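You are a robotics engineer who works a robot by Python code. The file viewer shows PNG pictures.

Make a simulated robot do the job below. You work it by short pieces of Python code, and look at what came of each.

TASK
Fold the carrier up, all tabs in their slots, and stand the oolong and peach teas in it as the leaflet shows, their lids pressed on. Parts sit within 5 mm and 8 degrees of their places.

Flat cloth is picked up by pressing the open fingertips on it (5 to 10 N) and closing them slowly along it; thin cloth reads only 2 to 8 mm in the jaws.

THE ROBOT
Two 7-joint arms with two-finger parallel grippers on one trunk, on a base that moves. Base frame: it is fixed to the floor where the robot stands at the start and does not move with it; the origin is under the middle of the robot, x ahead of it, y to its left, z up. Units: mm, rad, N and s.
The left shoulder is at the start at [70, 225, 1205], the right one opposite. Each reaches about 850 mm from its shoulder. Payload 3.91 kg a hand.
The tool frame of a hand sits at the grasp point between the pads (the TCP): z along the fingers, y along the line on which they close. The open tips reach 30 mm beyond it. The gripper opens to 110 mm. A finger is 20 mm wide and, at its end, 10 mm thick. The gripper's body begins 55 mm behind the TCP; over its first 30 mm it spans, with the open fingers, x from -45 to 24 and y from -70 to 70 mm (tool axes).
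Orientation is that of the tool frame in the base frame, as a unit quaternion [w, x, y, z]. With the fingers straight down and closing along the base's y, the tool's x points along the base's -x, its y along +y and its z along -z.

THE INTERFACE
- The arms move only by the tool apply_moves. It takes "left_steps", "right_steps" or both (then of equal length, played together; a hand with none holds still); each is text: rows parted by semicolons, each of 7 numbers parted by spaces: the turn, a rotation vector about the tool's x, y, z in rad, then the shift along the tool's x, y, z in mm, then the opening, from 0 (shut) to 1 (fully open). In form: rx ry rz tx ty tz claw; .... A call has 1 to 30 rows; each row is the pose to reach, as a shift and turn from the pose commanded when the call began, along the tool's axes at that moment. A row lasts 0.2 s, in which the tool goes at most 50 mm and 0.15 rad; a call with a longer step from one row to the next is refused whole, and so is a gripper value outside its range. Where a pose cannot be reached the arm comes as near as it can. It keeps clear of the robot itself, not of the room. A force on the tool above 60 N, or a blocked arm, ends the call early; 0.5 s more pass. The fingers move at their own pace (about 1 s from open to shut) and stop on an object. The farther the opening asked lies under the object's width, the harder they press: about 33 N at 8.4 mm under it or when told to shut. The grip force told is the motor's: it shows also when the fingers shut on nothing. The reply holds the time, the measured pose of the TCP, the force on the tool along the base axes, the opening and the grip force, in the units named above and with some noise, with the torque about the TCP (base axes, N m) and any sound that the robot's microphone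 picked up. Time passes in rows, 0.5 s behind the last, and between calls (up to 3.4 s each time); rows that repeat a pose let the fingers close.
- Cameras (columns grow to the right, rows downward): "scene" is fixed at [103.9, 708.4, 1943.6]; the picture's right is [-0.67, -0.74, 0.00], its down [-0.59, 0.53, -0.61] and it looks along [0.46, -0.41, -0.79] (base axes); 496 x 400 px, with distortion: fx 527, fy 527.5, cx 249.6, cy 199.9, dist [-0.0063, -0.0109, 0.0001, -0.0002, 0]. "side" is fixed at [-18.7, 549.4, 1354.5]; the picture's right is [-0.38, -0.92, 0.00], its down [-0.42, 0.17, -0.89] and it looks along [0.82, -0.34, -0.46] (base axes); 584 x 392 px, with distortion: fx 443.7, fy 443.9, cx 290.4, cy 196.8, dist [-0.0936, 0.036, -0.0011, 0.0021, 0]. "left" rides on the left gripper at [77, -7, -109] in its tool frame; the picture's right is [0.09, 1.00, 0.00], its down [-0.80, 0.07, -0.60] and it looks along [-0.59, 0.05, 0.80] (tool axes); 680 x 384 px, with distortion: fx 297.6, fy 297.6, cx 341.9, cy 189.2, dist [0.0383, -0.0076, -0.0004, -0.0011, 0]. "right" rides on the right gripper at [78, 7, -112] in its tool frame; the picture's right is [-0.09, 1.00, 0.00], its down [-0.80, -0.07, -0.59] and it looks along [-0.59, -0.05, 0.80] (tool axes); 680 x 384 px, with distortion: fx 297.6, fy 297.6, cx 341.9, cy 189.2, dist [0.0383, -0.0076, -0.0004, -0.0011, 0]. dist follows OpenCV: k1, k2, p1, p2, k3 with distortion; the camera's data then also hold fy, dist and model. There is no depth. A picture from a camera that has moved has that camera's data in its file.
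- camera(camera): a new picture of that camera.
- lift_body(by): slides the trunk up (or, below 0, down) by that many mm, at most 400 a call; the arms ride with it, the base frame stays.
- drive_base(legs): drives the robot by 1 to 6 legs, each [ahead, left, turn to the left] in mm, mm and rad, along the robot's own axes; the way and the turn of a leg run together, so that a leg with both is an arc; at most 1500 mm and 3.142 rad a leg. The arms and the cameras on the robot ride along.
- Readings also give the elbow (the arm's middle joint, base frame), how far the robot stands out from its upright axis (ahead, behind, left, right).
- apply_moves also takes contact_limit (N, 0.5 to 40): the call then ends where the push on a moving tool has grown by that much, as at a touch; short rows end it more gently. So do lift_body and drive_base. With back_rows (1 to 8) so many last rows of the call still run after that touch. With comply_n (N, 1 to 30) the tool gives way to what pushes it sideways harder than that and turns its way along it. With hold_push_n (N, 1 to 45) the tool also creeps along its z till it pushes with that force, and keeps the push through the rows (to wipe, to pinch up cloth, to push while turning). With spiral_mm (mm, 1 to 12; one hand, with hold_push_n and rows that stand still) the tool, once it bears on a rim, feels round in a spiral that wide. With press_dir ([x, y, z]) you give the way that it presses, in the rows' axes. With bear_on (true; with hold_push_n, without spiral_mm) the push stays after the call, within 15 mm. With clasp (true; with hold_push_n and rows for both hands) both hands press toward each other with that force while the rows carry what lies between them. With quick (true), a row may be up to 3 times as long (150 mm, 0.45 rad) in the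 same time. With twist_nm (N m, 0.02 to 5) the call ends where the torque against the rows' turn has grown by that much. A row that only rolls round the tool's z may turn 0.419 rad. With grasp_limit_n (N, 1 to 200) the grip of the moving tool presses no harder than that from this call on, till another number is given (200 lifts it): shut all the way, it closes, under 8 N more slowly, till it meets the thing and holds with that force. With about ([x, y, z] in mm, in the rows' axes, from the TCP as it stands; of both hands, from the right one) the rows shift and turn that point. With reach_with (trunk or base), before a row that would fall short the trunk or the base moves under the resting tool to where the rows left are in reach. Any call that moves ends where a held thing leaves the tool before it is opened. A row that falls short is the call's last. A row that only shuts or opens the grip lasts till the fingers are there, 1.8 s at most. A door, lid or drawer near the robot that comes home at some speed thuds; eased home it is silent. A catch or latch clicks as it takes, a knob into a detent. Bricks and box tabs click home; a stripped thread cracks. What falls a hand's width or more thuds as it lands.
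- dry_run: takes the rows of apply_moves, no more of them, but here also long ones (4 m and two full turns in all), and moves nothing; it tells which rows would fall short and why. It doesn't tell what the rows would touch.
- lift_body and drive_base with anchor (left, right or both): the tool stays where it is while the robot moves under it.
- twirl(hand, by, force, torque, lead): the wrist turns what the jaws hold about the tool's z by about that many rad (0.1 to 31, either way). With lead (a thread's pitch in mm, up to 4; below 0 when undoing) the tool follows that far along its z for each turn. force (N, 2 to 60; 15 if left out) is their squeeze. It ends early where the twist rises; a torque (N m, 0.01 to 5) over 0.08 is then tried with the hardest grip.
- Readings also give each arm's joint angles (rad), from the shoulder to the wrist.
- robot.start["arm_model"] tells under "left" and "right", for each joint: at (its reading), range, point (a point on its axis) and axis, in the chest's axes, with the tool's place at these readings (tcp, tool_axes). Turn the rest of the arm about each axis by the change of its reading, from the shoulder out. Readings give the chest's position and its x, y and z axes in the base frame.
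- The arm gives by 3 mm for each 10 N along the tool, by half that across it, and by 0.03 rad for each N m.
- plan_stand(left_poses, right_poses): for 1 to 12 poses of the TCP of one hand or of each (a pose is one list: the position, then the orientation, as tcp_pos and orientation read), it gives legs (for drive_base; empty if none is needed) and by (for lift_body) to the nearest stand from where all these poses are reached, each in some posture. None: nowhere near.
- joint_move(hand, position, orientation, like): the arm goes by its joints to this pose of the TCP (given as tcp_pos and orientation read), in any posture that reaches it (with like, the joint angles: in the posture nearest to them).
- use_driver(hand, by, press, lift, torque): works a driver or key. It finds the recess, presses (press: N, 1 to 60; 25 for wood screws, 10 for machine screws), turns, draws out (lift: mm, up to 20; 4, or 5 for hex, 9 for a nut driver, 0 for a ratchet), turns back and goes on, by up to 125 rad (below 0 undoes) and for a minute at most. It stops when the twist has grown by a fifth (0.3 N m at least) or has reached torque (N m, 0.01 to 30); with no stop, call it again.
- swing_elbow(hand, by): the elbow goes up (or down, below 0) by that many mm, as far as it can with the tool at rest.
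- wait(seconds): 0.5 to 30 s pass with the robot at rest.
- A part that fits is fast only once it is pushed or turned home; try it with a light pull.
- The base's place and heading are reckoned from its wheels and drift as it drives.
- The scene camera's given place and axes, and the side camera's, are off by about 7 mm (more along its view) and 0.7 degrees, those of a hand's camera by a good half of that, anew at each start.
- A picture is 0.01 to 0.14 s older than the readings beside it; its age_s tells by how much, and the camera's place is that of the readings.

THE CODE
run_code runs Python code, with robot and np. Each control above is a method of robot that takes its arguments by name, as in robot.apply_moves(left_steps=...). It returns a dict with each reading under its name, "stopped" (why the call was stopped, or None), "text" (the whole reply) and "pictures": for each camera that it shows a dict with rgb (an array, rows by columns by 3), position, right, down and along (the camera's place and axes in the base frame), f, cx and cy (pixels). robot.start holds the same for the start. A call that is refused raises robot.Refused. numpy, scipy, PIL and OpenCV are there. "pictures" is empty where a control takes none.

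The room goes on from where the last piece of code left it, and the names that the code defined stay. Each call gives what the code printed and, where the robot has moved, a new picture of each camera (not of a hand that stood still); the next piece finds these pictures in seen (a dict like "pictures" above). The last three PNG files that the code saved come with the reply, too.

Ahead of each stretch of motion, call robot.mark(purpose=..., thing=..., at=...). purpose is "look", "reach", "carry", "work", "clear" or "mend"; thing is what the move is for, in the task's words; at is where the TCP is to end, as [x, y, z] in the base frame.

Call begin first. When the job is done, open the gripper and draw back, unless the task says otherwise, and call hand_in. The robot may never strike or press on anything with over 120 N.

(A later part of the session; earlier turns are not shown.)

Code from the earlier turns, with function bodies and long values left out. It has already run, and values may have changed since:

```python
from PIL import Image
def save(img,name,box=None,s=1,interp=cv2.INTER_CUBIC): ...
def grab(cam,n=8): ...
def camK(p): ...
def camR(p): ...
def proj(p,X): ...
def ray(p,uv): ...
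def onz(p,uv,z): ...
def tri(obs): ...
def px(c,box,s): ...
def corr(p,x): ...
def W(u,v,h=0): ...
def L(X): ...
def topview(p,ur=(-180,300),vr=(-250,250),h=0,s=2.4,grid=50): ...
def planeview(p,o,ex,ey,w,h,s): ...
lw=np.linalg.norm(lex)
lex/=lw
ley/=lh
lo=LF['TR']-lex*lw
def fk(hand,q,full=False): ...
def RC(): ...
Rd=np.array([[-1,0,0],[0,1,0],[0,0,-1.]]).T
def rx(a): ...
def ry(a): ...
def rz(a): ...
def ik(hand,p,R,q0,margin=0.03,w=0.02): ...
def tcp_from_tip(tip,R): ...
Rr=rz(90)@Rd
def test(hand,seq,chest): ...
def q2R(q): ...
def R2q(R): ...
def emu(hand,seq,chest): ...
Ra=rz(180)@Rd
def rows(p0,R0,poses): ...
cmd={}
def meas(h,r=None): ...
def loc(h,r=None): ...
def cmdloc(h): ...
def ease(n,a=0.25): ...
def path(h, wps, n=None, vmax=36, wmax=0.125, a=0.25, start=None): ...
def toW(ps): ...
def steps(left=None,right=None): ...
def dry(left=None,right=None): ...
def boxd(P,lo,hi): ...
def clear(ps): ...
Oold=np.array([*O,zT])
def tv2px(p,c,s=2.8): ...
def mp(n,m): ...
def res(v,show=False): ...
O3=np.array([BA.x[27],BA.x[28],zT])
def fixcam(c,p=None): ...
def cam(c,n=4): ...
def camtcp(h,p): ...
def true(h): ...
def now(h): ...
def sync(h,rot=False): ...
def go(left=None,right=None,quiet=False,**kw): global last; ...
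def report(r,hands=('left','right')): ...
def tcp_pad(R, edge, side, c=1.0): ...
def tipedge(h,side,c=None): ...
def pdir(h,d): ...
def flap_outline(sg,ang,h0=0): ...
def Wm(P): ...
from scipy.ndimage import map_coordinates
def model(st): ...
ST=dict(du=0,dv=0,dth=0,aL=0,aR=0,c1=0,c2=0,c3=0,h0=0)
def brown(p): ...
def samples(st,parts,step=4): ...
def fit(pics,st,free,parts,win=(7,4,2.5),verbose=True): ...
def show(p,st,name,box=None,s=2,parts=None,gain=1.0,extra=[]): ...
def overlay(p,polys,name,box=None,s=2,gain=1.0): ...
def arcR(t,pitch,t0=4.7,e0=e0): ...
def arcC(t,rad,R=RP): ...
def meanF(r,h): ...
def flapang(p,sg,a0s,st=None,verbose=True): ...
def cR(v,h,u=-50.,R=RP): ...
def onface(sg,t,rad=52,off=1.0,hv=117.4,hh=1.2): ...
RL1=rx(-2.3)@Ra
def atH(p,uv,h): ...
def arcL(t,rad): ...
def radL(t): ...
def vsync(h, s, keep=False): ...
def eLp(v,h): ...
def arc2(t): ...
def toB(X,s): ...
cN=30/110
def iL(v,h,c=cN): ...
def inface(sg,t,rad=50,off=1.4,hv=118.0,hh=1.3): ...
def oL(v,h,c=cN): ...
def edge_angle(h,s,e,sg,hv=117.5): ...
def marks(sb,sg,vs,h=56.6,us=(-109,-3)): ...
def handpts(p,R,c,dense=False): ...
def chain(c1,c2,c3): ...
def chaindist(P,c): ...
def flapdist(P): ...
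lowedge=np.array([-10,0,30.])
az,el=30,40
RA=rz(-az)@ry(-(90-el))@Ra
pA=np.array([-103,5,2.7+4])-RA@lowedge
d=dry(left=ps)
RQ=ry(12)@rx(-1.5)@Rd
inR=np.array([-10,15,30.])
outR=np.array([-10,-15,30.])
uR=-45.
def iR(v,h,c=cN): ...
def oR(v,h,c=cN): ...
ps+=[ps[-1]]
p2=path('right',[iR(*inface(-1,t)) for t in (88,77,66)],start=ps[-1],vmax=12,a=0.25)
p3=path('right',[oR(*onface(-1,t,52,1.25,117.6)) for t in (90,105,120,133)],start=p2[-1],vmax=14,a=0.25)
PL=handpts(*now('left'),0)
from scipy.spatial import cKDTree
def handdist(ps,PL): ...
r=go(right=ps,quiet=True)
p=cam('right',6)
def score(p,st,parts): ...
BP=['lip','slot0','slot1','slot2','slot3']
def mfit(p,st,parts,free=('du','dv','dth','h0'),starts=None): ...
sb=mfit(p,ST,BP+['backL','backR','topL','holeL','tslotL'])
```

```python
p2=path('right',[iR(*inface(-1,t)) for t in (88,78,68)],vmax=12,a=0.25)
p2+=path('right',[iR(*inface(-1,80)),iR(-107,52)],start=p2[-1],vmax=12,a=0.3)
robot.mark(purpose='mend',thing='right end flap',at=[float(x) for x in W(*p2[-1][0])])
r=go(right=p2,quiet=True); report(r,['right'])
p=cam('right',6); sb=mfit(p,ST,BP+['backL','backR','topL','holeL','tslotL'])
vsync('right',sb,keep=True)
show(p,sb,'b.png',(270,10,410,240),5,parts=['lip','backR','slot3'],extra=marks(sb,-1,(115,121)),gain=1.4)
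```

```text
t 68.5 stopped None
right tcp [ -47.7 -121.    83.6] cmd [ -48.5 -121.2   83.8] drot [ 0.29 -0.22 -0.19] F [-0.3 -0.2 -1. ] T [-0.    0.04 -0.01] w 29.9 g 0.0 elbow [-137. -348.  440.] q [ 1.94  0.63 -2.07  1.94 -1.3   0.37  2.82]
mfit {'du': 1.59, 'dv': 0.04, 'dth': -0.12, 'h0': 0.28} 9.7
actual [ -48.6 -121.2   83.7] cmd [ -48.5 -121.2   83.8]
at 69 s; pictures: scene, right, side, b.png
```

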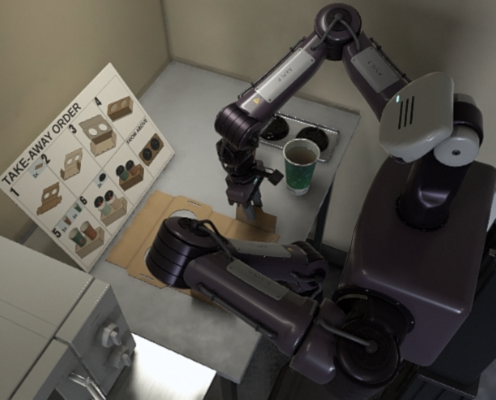

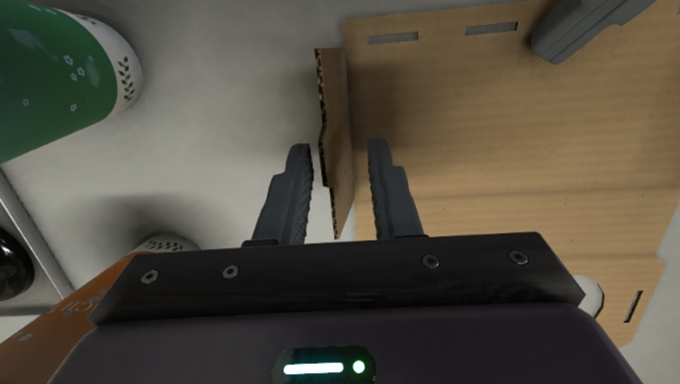

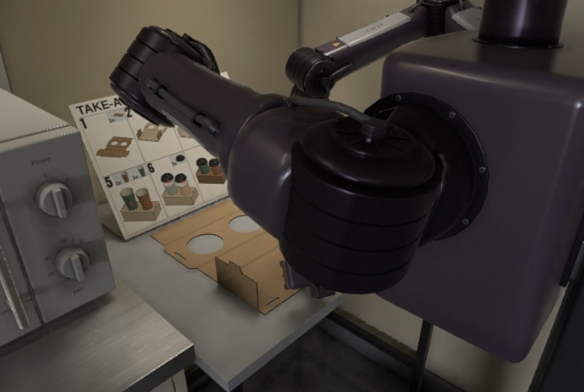

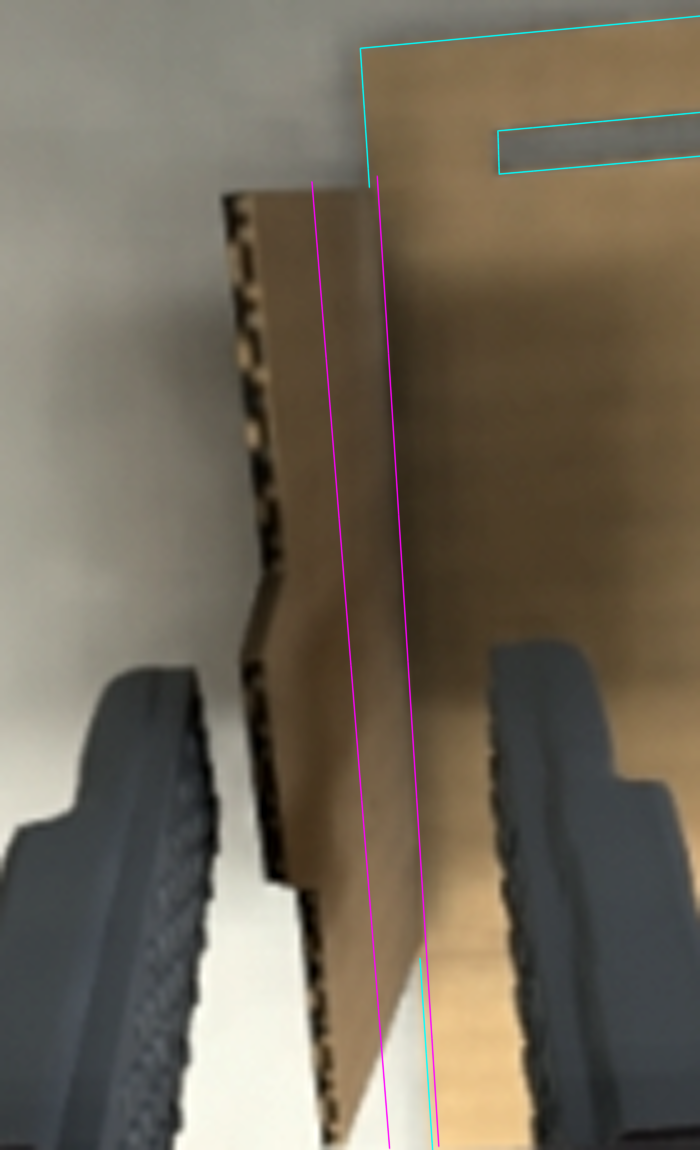

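```python
p3=path('right',[oR(*onface(-1,t,52,1.25,117.6)) for t in (90,105,120,133.8)],vmax=14,a=0.25); p3+=[p3[-1]]
robot.mark(purpose='work',thing='right end flap',at=[float(x) for x in W(*p3[-1][0])])
r=go(right=p3,quiet=True); report(r,['right'])
p=cam('right',6); sb=mfit(p,ST,BP+['backL','backR','topL','holeL','tslotL'])
print('angle by finger',edge_angle('right',sb,outR,-1,117.6))
show(p,{**sb,'aR':134},'b.png',(240,10,420,240),5,parts=['lip','backR','slot3','flapR'],gain=1.4)
```

```text
t 70.1 stopped None
right tcp [-48.6 -65.6  71.4] cmd [-48.6 -66.7  70.6] drot [-0.06 -0.24 -0.22] F [-0.2 -3.   1.3] T [-0.05  0.01 -0.03] w 30.3 g 0.8 elbow [-112. -302.  437.] q [ 1.88  0.46 -2.03  1.87 -1.26  0.37  2.94]
mfit {'du': 1.0, 'dv': 1.2, 'dth': -0.1, 'h0': 0.76} 7.5
angle by finger 133.16848970069398
at 70 s; pictures: scene, right, side, b.png
```

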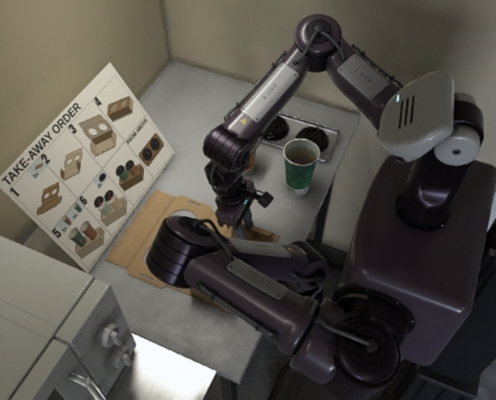

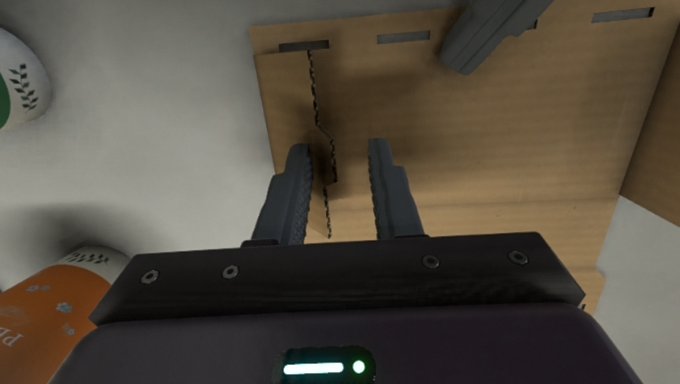

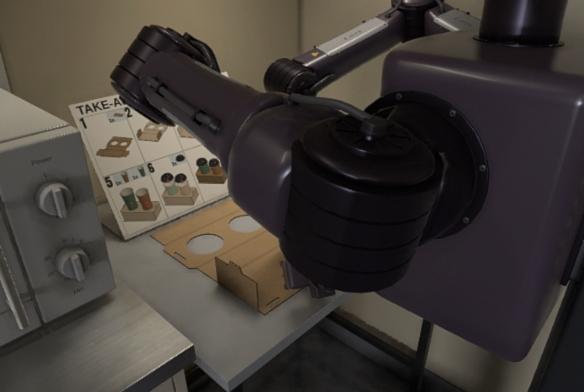

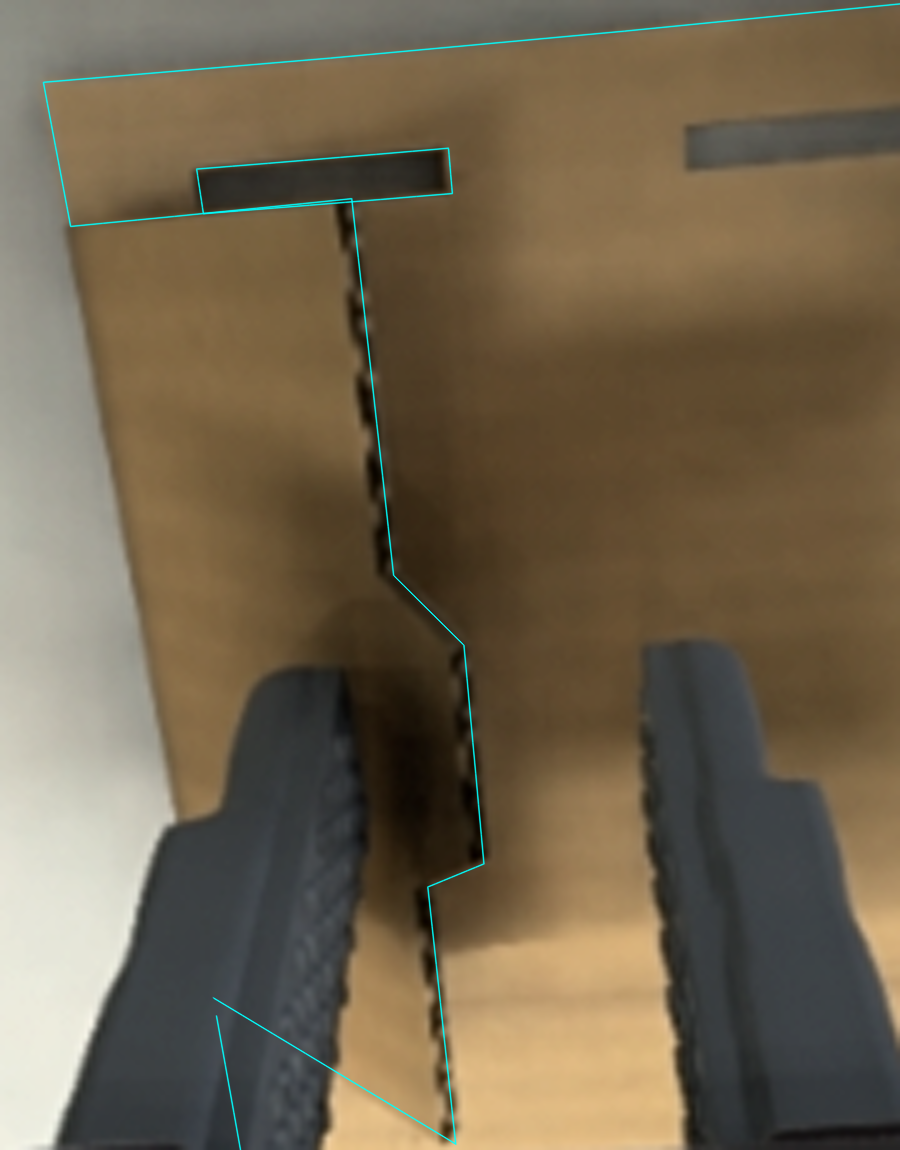

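```python
ps=[oR(*onface(-1,134.5,52,1.25,117.6))]*2
ps+=path('right',[oR(*onface(-1,112,53,1.25,117.6)),oR(*onface(-1,90,55,1.25,117.6)),oR(-132,58)],start=ps[-1],vmax=15,a=0.3)
r=go(right=ps,quiet=True); report(r,['right'])
p=cam('right',6); sb=mfit(p,ST,BP+['backL','backR','topL','holeL','tslotL'])
vsync('right',sb,keep=True)
show(p,sb,'b.png',(270,10,410,240),5,parts=['lip','backR','slot3'],extra=marks(sb,-1,(115,121)),gain=1.4)
```

```text
t 72.1 stopped None
right tcp [ -47.9 -114.3   90.7] cmd [ -48.6 -116.2   89. ] drot [ 0.17 -0.4  -0.18] F [ 0.2 -0.5  0.9] T [-0.   -0.01  0.  ] w 30.0 g 0.1 elbow [-137. -346.  443.] q [ 1.94  0.61 -2.05  1.94 -1.31  0.38  2.84]
mfit {'du': 1.86, 'dv': 1.01, 'dth': -0.02, 'h0': 1.18} 10.8
actual [ -49.1 -115.5   89.9] cmd [ -48.6 -116.2   89. ]
at 72 s; pictures: scene, right, side, b.png
```

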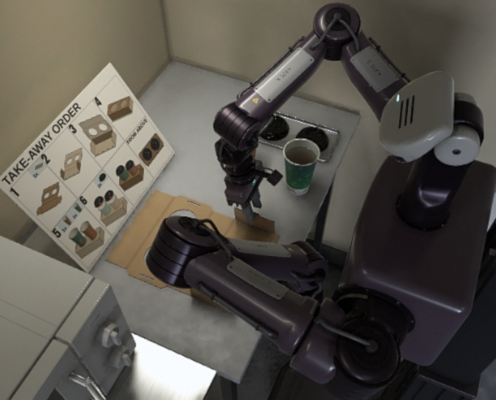

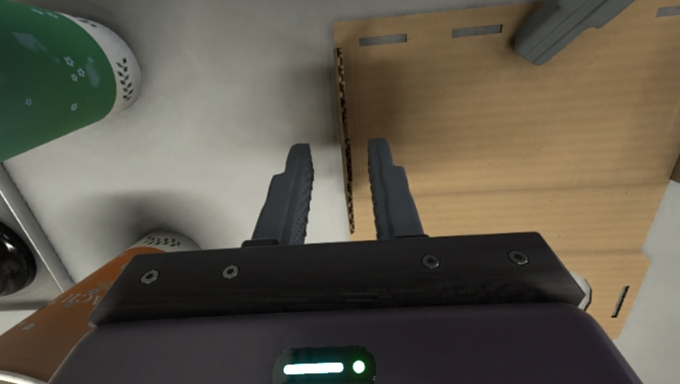

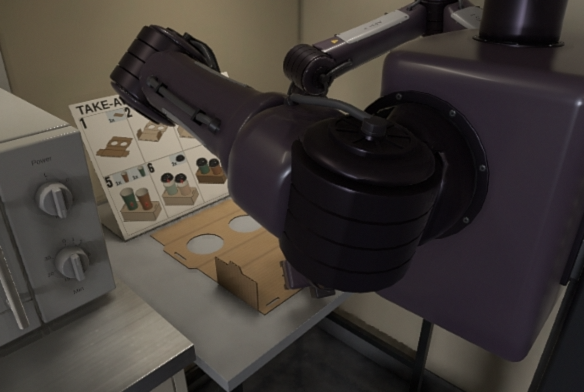

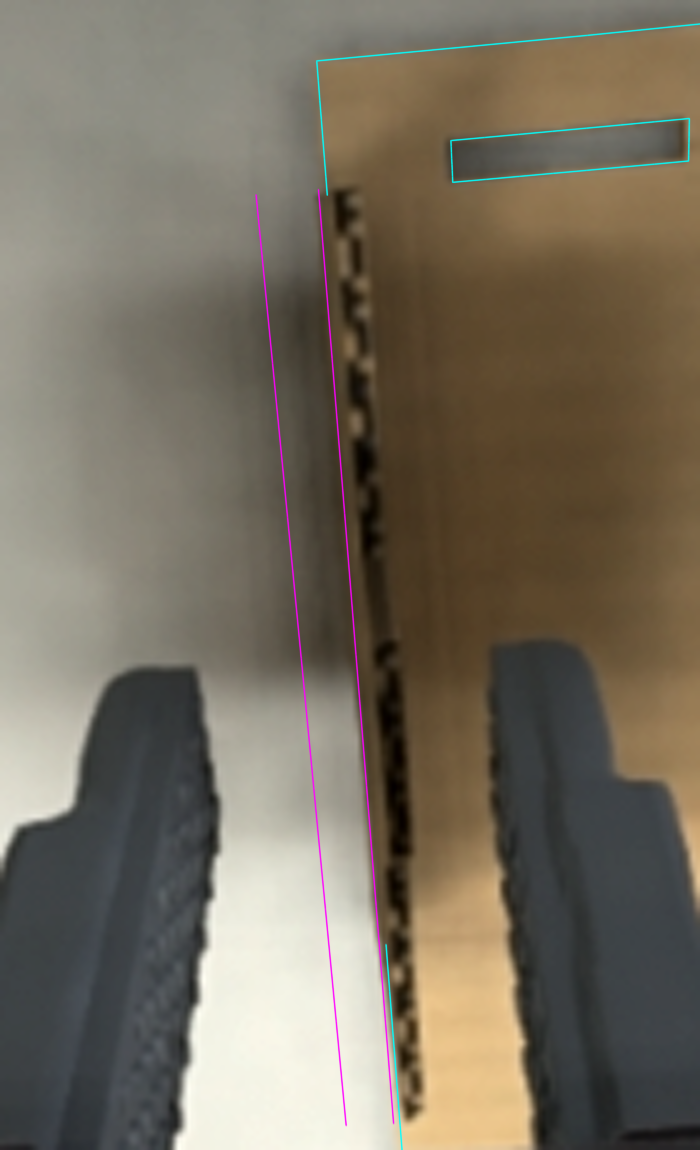

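```python
def topedge_v(p,sb,sg,us=(-105,-78)):
    # v of the middle of the dark corrugated band along the shoulder
    Rm=rz(sb['dth']); o=np.array([sb['du'],sb['dv'],sb['h0']]); f=p['f32']
    vs=np.arange(104,134,0.1); U=np.arange(us[0],us[1],0.4)
    X=np.stack(np.broadcast_arrays(U[:,None],sg*vs[None,:],56.6),-1).reshape(-1,3)@Rm.T+o
    uv=proj(p,Wm(X)); g=map_coordinates(f.mean(2),[uv[:,1],uv[:,0]],order=1).reshape(len(U),len(vs))
    e=np.abs(np.diff(np.log(g+3),axis=0)).mean(0); e=np.maximum(e-np.median(e),0); i=e.argmax(); w=np.where(np.abs(vs-vs[i])<2.5,e,0)
    v=(w*vs).sum()/w.sum(); return v,np.degrees(np.arccos((v-118)/57.8))
print('now',topedge_v(p,sb,-1))
def nudgeR(t):
    global p,sb
    ps=path('right',[iR(*inface(-1,92,52)),iR(*inface(-1,t,52))],vmax=10,a=0.3); ps+=[ps[-1]]
    ps+=path('right',[iR(-104,56)],start=ps[-1],vmax=12,a=0.3)
    robot.mark(purpose='mend',thing='right end flap',at=[float(x) for x in W(*ps[-1][0])])
    r=go(right=ps,quiet=True); report(r,['right'])
    p=cam('right',6); sb=mfit(p,ST,BP+['backL','backR','topL','holeL','tslotL']); vsync('right',sb,keep=True)
    print('rest',topedge_v(p,sb,-1))
    show(p,sb,'b.png',(270,10,410,240),5,parts=['lip','backR','slot3'],extra=marks(sb,-1,(115,121)),gain=1.4)
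nudgeR(81)
```

```text
now (np.float64(112.37068145105594), np.float64(95.58907060677765))
t 74.0 stopped None
right tcp [ -48.1 -115.6   88.3] cmd [ -48.5 -118.2   87.8] drot [-0.03 -0.17 -0.17] F [ 0.9 -0.5 -0.3] T [-0.01 -0.02 -0.01] w 30.0 g 0.1 elbow [-138. -349.  438.] q [ 1.96  0.61 -2.07  1.94 -1.3   0.39  2.84]
mfit {'du': 1.06, 'dv': 1.23, 'dth': -0.13, 'h0': 0.03} 10.1
actual [ -48.5 -117.1   88.7] cmd [ -48.5 -118.2   87.8]
rest (np.float64(123.65896803960314), np.float64(84.38139741332783))
at 74 s; pictures: scene, side, b.png
```

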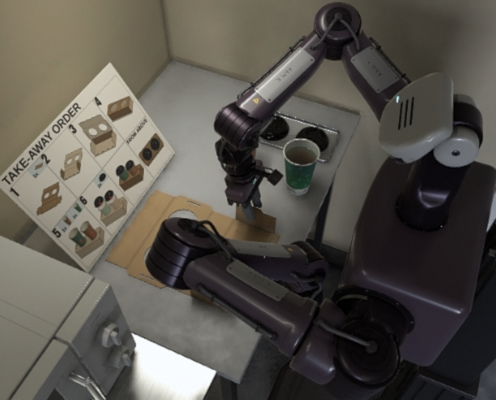

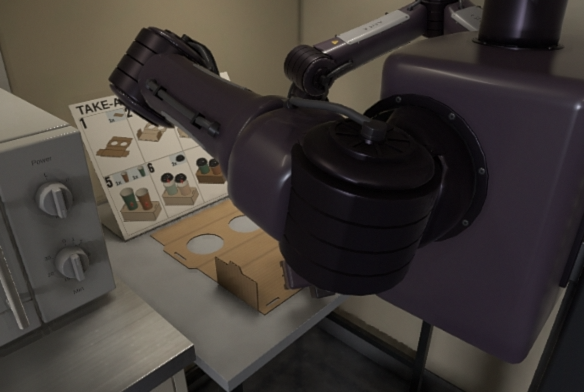

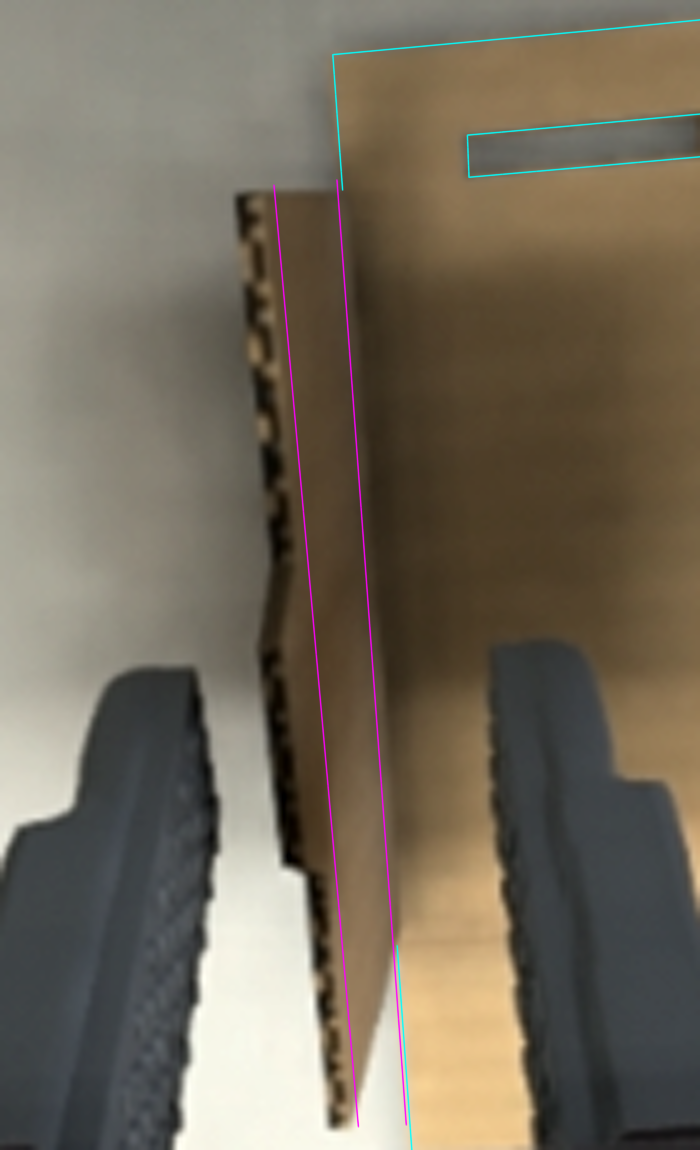

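```python
ps=path('right',[oR(-121.3,56)],n=3,a=0.4); ps+=[ps[-1]]
robot.mark(purpose='work',thing='right end flap',at=[float(x) for x in W(*ps[-1][0])])
r=go(right=ps,quiet=True); report(r,['right'])
p=cam('right',6); sb=mfit(p,ST,BP+['backL','backR','topL','holeL','tslotL']); vsync('right',sb,keep=True)
print('rest',topedge_v(p,sb,-1))
show(p,sb,'b.png',(270,10,410,240),5,parts=['lip','backR','slot3'],extra=marks(sb,-1,(115,121)),gain=1.4)
```

```text
t 75.2 stopped None
right tcp [ -48.8 -105.    86.8] cmd [ -48.6 -105.5   87. ] drot [ 0.1  -0.3  -0.19] F [0.4 0.4 0.3] T [0.02 0.02 0.01] w 30.0 g 0.1 elbow [-133. -338.  444.] q [ 1.94  0.58 -2.05  1.93 -1.3   0.39  2.86]
mfit {'du': 0.97, 'dv': 0.26, 'dth': -0.07, 'h0': -0.02} 10.2
actual [ -49.1 -105.5   87.3] cmd [ -48.6 -105.5   87. ]
rest (np.float64(119.03862022794999), np.float64(88.9703848006751))
at 75 s; pictures: scene, right, side, b.png
```

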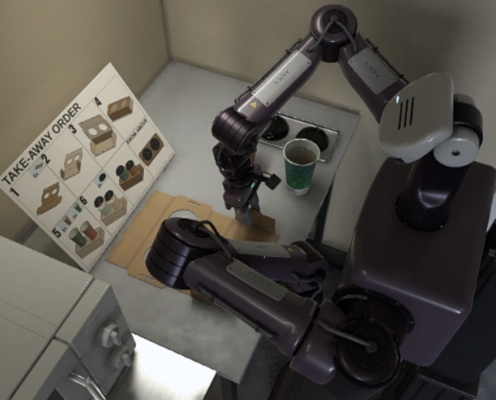

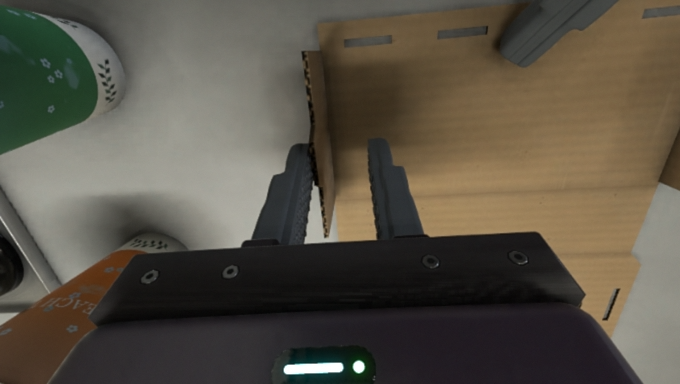

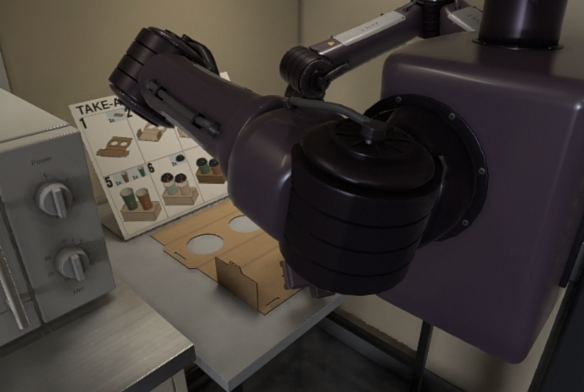

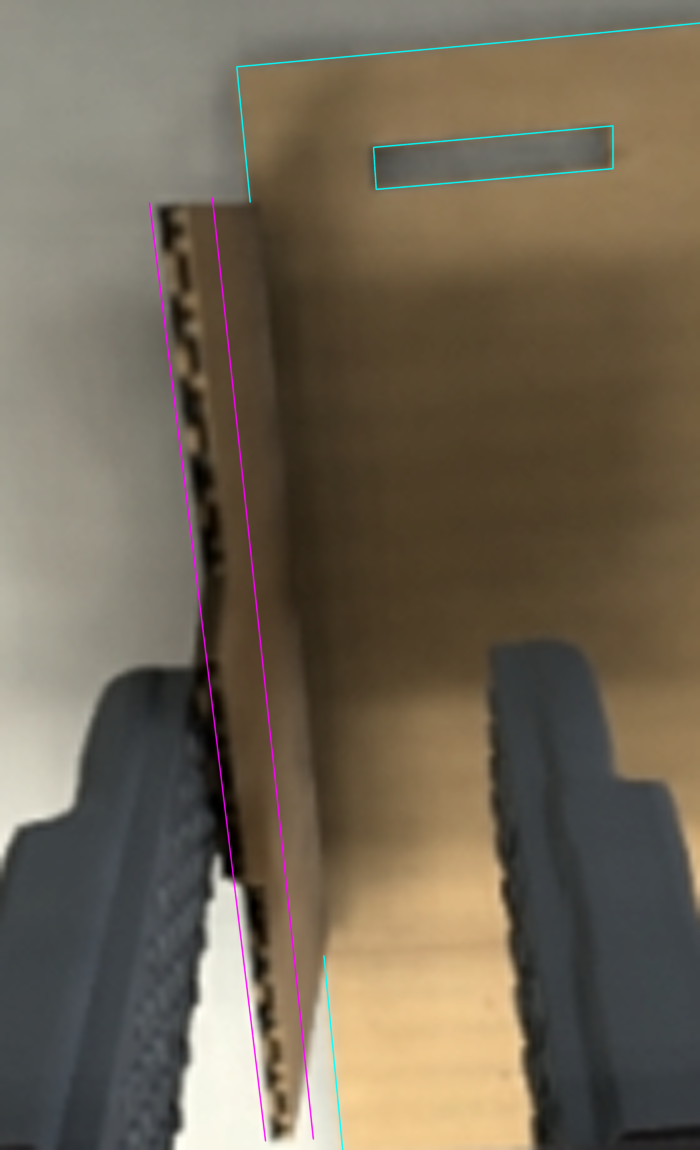

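```python
ps=[oR(-120.2,56)]*2+path('right',[oR(-127,60)],start=oR(-120.2,56),n=2,a=0.4)
r=go(right=ps,quiet=True)
p=cam('right',6); sb=mfit(p,ST,BP+['backL','backR','topL','holeL','tslotL']); vsync('right',sb)
print('rest',topedge_v(p,sb,-1)); ST['aR']=90
RF=ry(2.3)@rx(20)@Rr; cF=np.array([10,-55,30.]); print(RF.round(2))
def fF(u,h,v=-8.,c=1.0,R=None):
    R=RF if R is None else R; return (np.array([u,v,h])-R@np.array([10,-55*c,30.]),R,c)
pF=fF(233,16)
ps=path('right',[(np.array([-45,-112,118.]),RQ,cN),(np.array([25,-85,125.]),rz(30)@ry(6)@Rd,0.6),(np.array([120,-40,95.]),rx(12)@rz(72)@Rd,1),(pF[0]+[-4,0,18],RF,1),pF],vmax=32,wmax=0.12,a=0.2)
PL=handpts(*now('left'),0)
print(len(ps),clear(ps),handdist(ps,PL),[round(flapdist(handpts(*x))) for x in ps[:8]])
d=dry(right=ps+[fF(230,0),fF(205,42),fF(171,58),fF(135,36)])
```

```text
mfit {'du': 0.99, 'dv': -0.02, 'dth': -0.09, 'h0': 0.8} 10.1
actual [ -47.8 -109.7   90.8] cmd [ -48.6 -111.2   91. ]
rest (np.float64(118.05110079207518), np.float64(89.94934498101905))
[[-0.01 -1.   -0.04]
 [-0.94  0.    0.34]
 [-0.34  0.04 -0.94]]
20 {'mw': 272, 'counter': 254, 'table': 19, 'leaflet': 14, 'wall': 428, 'green': 70, 'orange': 67} 85 [6, 12, 20, 22, 23, 26, 34, 49]
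dry: every row is in reach
at 76 s; pictures: scene, right, side
```

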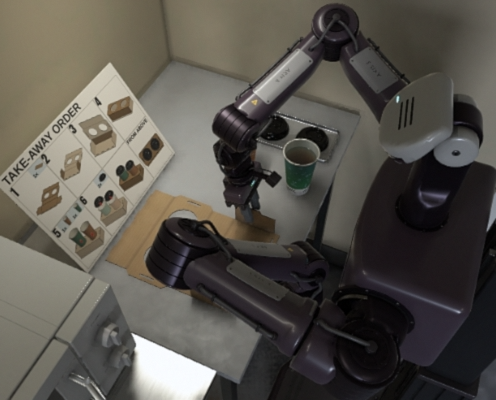

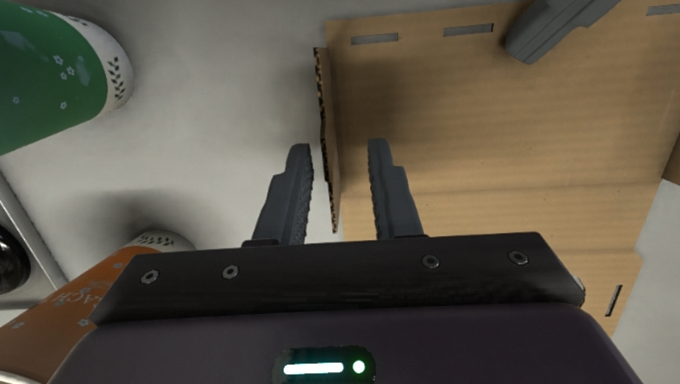

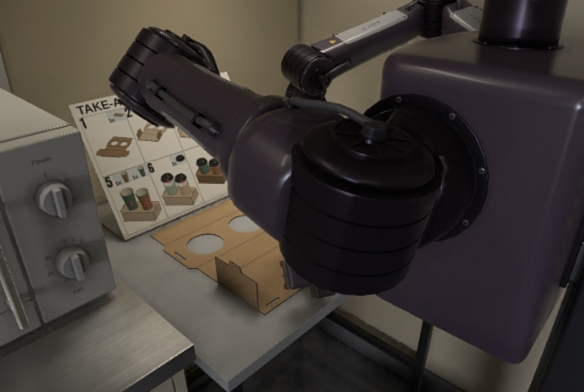

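```python
robot.mark(purpose='reach',thing='front wall of the carrier',at=[float(x) for x in W(*pF[0])])
r=go(right=ps)
p=cam('right',6); FP=['topL','topR','holeL','holeR','tslotL','frontL','frontR','edge']
sb=mfit(p,ST,FP); vsync('right',sb,keep=True); show(p,sb,'a.png')
im=planeview(p,lo+ley*150+(O3-Oold)*0,lex,ley,lw,160,3.2)
Image.fromarray(np.clip(im*1.3,0,255).astype(np.uint8)).save('b.png')
```

```text
t 80.8 stopped None
left tcp [-117.7   12.2   28.3] cmd [-119.    11.1   27.9] drot [-1.25 -1.06 -0.3 ] F [-0.   0.9 24.7] T [-0.21 -0.4  -0.01] w 0.1 g 22.9 elbow [-83. 228. 395.] q [ 1.75 -0.06 -2.26  2.3  -1.09 -1.19  0.23]
right tcp [178.3  -9.7  50.6] cmd [179.3  -8.9  49.8] drot [-0.02  0.06 -0.15] F [ 0.2  0.8 -0.3] T [-0.01 -0.03  0.01] w 110.1 g 0.0 elbow [ -81. -220.  401.] q [ 1.77  0.16 -2.28  1.   -0.74  0.74  1.13]
mfit {'du': 1.04, 'dv': -1.24, 'dth': 0.21, 'h0': 1.01} 12.5
actual [178.   -8.7  50. ] cmd [179.3  -8.9  49.8]
at 81 s; pictures: scene, right, side, a.png, b.png
```

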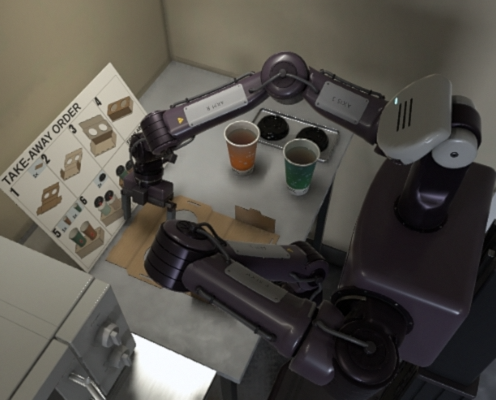

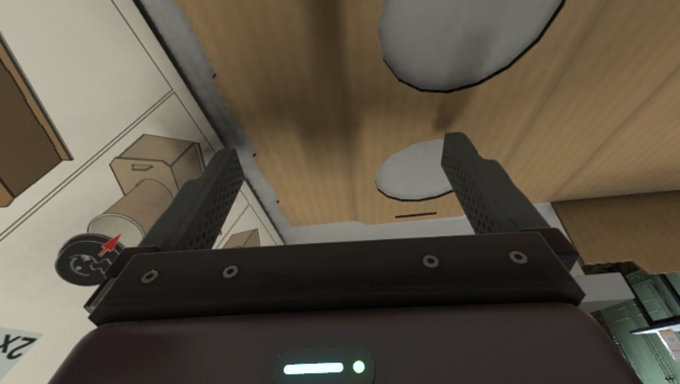

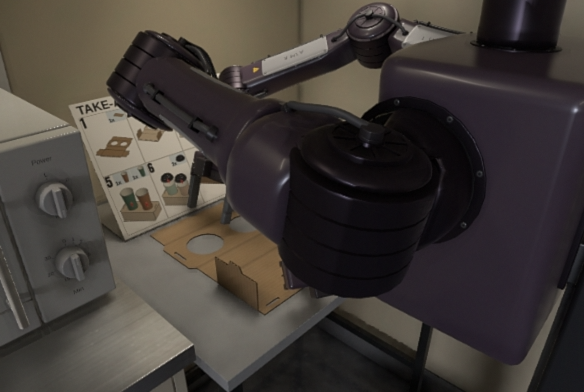

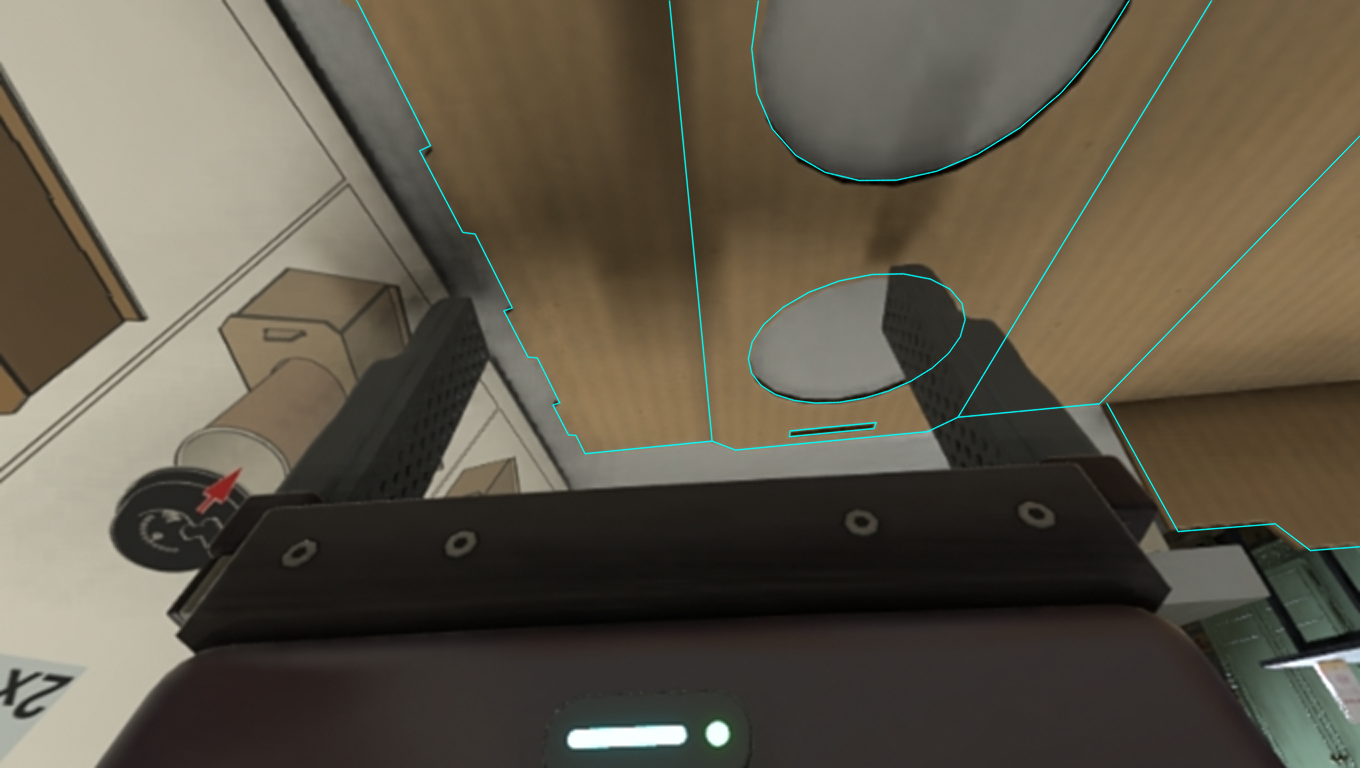

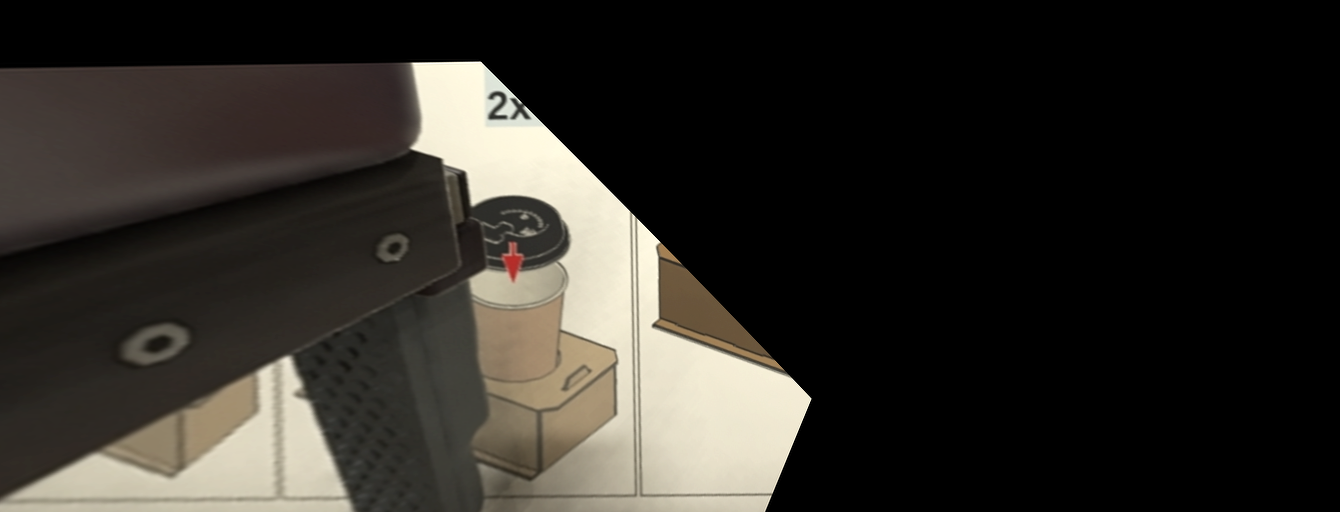

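```python
print('leaflet foot',[(atH(p,px(c,(0,0),2),sb['h0']-2.7)-[sb['du']-ST['du'],sb['dv']-ST['dv'],0]).round(1) for c in ((297,45),(365,150),(440,275))])
vsync('right',sb)
ps=path('right',[fF(232.8,3)],n=3,a=0.4)+[fF(232.8,0.5),fF(232.8,-1.2),fF(232.8,-1.2)]
robot.mark(purpose='reach',thing='front wall of the carrier',at=[float(x) for x in W(*ps[-1][0])])
r=go(right=ps,quiet=True); report(r,['right'])
p=cam('right',4); sb=mfit(p,ST,FP); vsync('right',sb,keep=True); save(p['rgb'],'a.png',(190,100,310,220),8)
p_,R_=now('right'); print('corner',(p_+R_@cF-[sb['du']-ST['du'],sb['dv']-ST['dv'],sb['h0']-ST['h0']]).round(1))
```

```text
leaflet foot [array([247.1, -64.4,  -1.7]), array([246.4, -40.3,  -1.7]), array([246.8,   1.8,  -1.7])]
actual [178.   -8.7  50. ] cmd [179.3  -8.9  49.8]
t 82.1 stopped None
right tcp [180.1  -8.   33.7] cmd [179.1  -8.9  32.6] drot [ 0.03 -0.01 -0.11] F [-0.7  0.8  1.8] T [-0.01 -0.09  0.02] w 110.0 g 0.1 elbow [ -79. -213.  389.] q [ 1.73  0.14 -2.29  0.96 -0.72  0.73  1.11]
mfit {'du': 0.81, 'dv': 0.79, 'dth': 0.2, 'h0': 1.27} 10.5
actual [179.9  -9.   32.8] cmd [179.1  -8.9  32.6]
corner [233.6  -8.2  -1. ]
at 82 s; pictures: scene, right, side, a.png
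```

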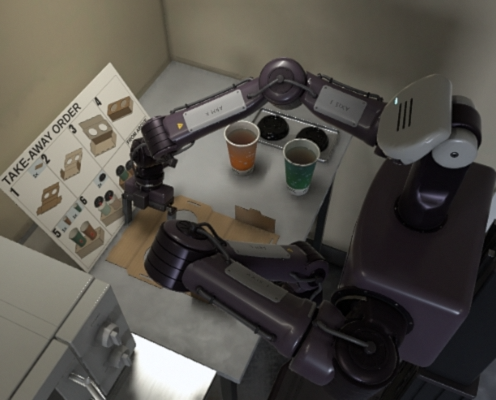

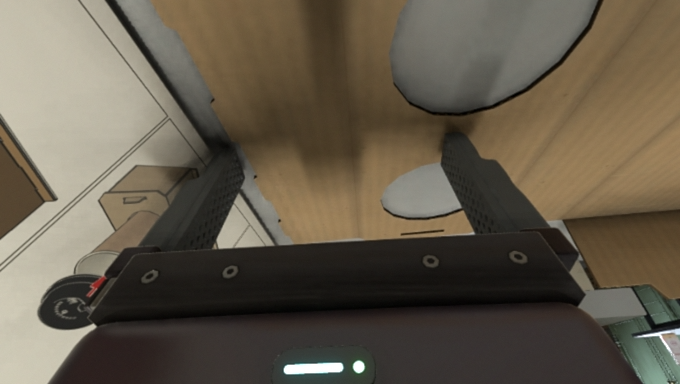

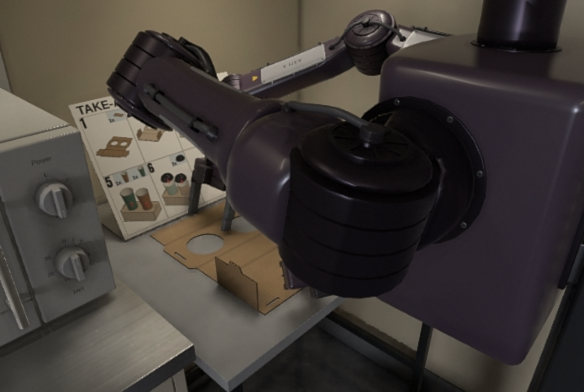

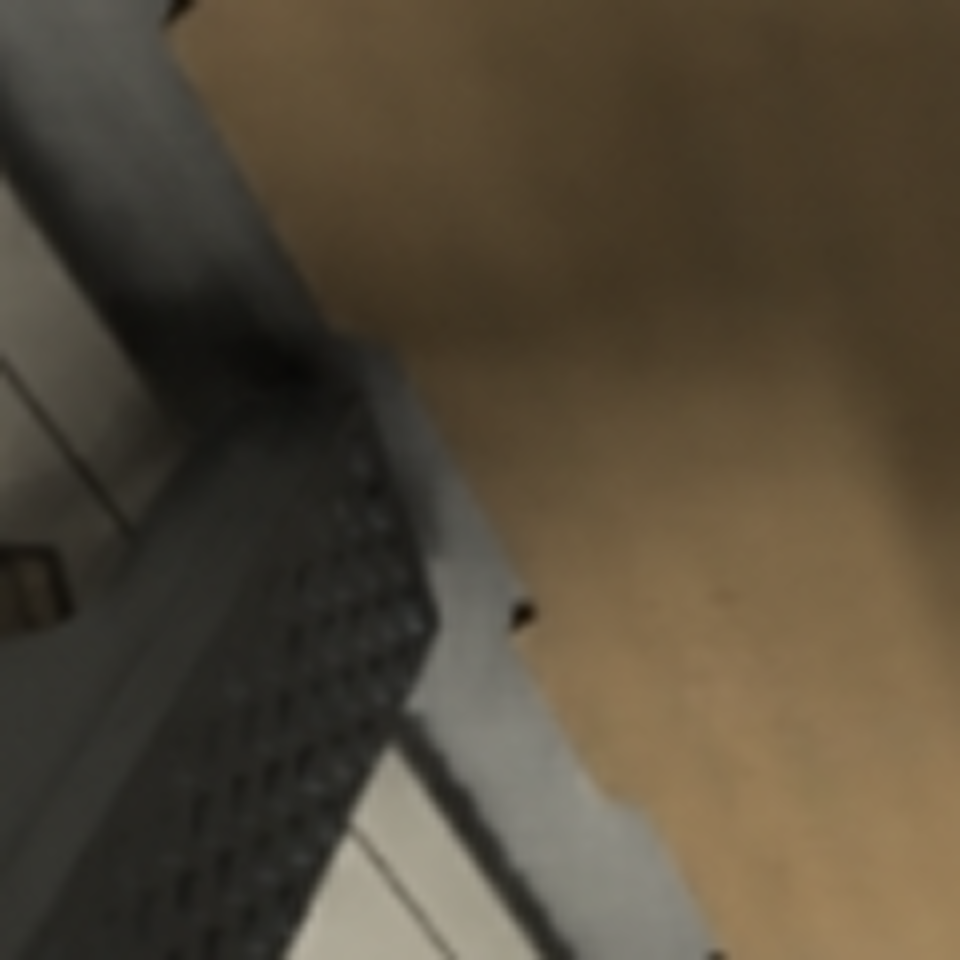

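```python
robot.mark(purpose='work',thing='front wall of the carrier',at=[float(x) for x in W(*fF(229,0)[0])])
r=go(right=[fF(231,-1.8),fF(228.5,-1.8),fF(226,-2),fF(223.5,-2.2),fF(222,-2.2),fF(222,-2.2),fF(222,-2.2)])
p=cam('right',4); sb=mfit(p,ST,FP); save(p['rgb'],'a.png',(190,100,310,220),8)
p_,R_=now('right'); print('corner',(p_+R_@cF).round(1),(p_+R_@cF-[sb['du']-ST['du'],sb['dv']-ST['dv'],sb['h0']-ST['h0']]).round(1),meanF(r,'right').round(1),meanF(r,'left').round(1))
```

```text
t 83.6 stopped None
left tcp [-117.3   11.7   29.2] cmd [-119.    11.1   27.9] drot [-1.12 -0.88 -0.25] F [ 0.2  0.  23.8] T [-0.21 -0.37 -0.03] w 0.1 g 23.4 elbow [-83. 228. 395.] q [ 1.75 -0.06 -2.26  2.3  -1.09 -1.19  0.23]
right tcp [177.  -10.   33.6] cmd [168.3  -8.9  31.6] drot [ 0.04 -0.81 -0.47] F [ 9.  -0.1 -0.3] T [-0.01 -0.3  -0.05] w 110.1 g 0.1 elbow [ -83. -226.  391.] q [ 1.74  0.18 -2.26  1.03 -0.72  0.67  1.12]
  > left_mean force: [-0.36, -0.33, 23.06]
  > right_mean force: [9.14, 3.37, -0.35]
mfit {'du': 2.41, 'dv': -0.4, 'dth': -0.05, 'h0': 2.07} 10.5
corner [231.2  -9.6   0.5] [229.5  -9.4  -1.1] [ 9.7 -0.7 -0.4] [-0.5 -0.2 23.1]
at 84 s; pictures: scene, right, side, a.png
```

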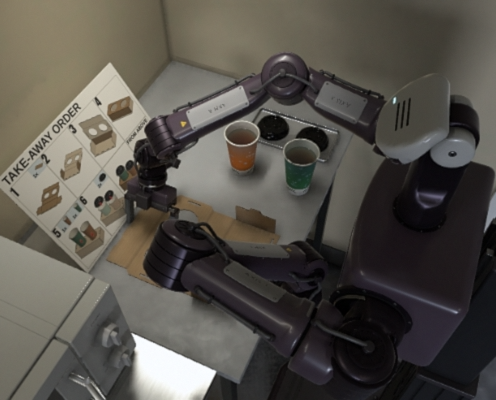

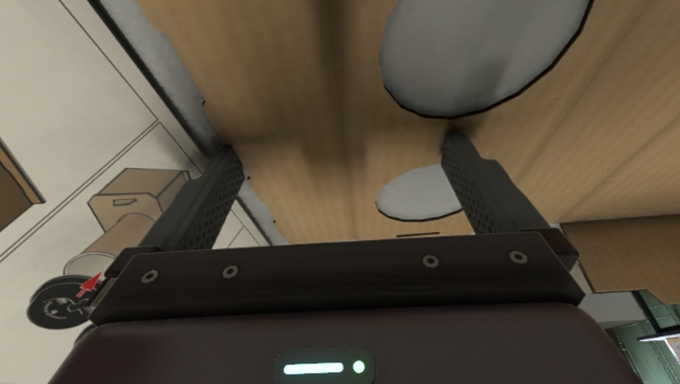

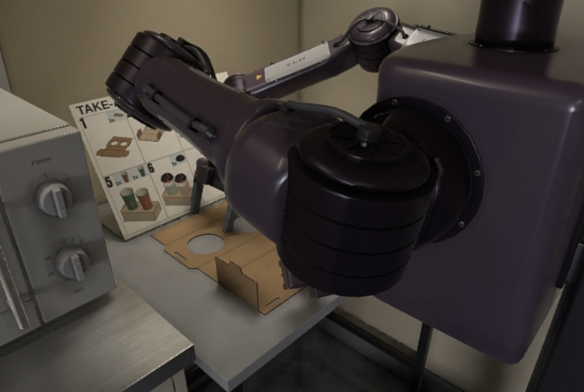

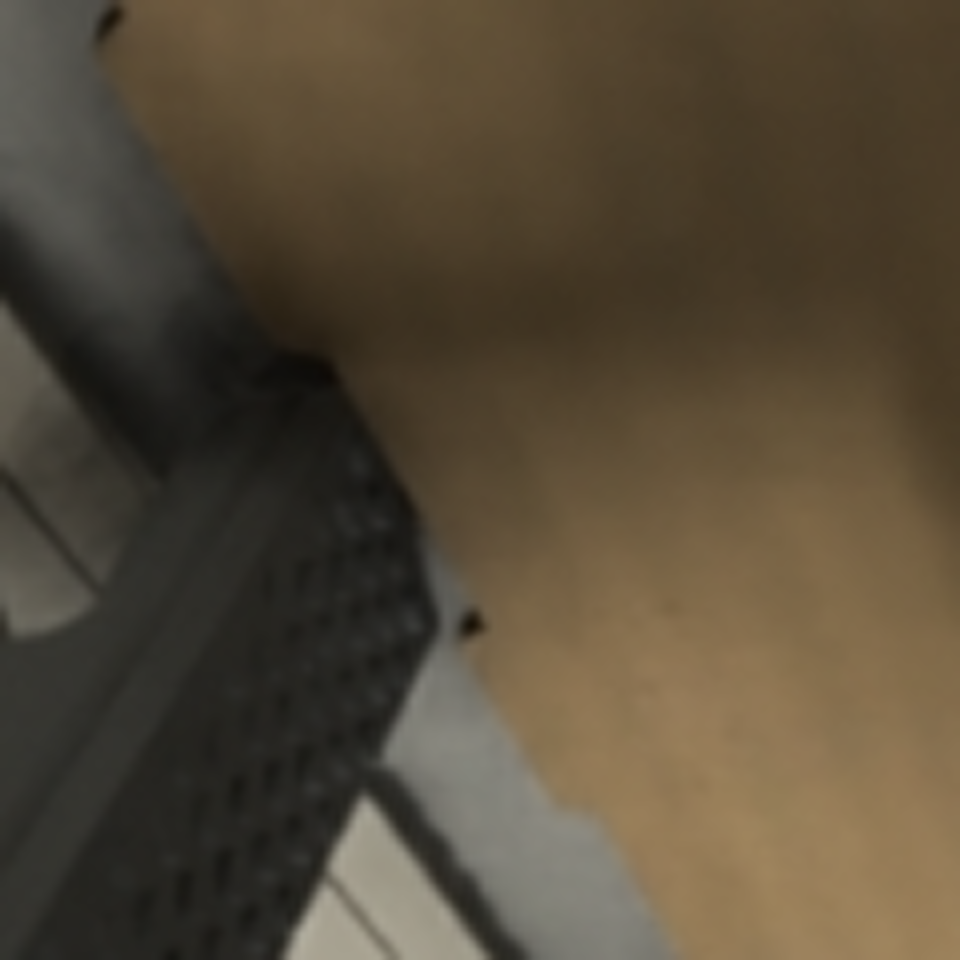

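```python
def FS(p,st=None,c3s=(0,),c2s=(0,)):
    st=st or ST; best=None
    for c2 in c2s:
        for c3 in c3s:
            s=fit([p],{**st,'c2':c2,'c3':c3},['du','dv','dth','h0','c2','c3'],FP+['backL','flapL'],verbose=False); sc=score(p,s,FP)
            if best is None or sc>best[0]: best=(sc,s)
    print({k:round(float(best[1][k]),1) for k in ['du','dv','dth','h0','c2','c3']},round(best[0],1)); return best[1]
ps=[fF(219,-2.3),fF(216,-2.5),fF(214.5,-2),fF(214,1),fF(213.7,5),fF(213.3,9),fF(213,12)]; ps+=[ps[-1]]*2
r=go(right=ps)
p=cam('right',4); sb=FS(p,ST,(0,6,12),(0,3)); show(p,sb,'b.png'); save(p['rgb'],'a.png',(190,100,310,220),8)
p_,R_=now('right'); print('corner',(p_+R_@cF).round(1),meanF(r,'right').round(1),meanF(r,'left').round(1))
```

```text
t 85.5 stopped None
left tcp [-117.2   12.8   28.2] cmd [-119.    11.1   27.9] drot [-1.28 -0.96 -0.37] F [ 0.3 -0.1 26.9] T [-0.23 -0.38 -0.04] w 0.1 g 23.7 elbow [-83. 228. 395.] q [ 1.75 -0.06 -2.26  2.3  -1.09 -1.19  0.23]
right tcp [165.   -9.4  47.6] cmd [159.3  -8.9  45.8] drot [ 0.02 -0.87 -0.58] F [10.9 -0.9  0.9] T [-0.02 -0.39 -0.08] w 110.1 g 0.0 elbow [ -83. -236.  404.] q [ 1.78  0.22 -2.24  1.12 -0.74  0.64  1.14]
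  > left_mean force: [-0.39, 0.02, 26.06]
  > right_mean force: [9.84, 3.61, 0.8]
{'du': -7.8, 'dv': 4.0, 'dth': 0.1, 'h0': 1.6, 'c2': 4.4, 'c3': -0.9} 10.4
corner [219.2  -9.1  14.7] [10.5 -0.8  0.8] [-0.3  0.2 26.1]
at 86 s; pictures: scene, right, side, b.png, a.png
```

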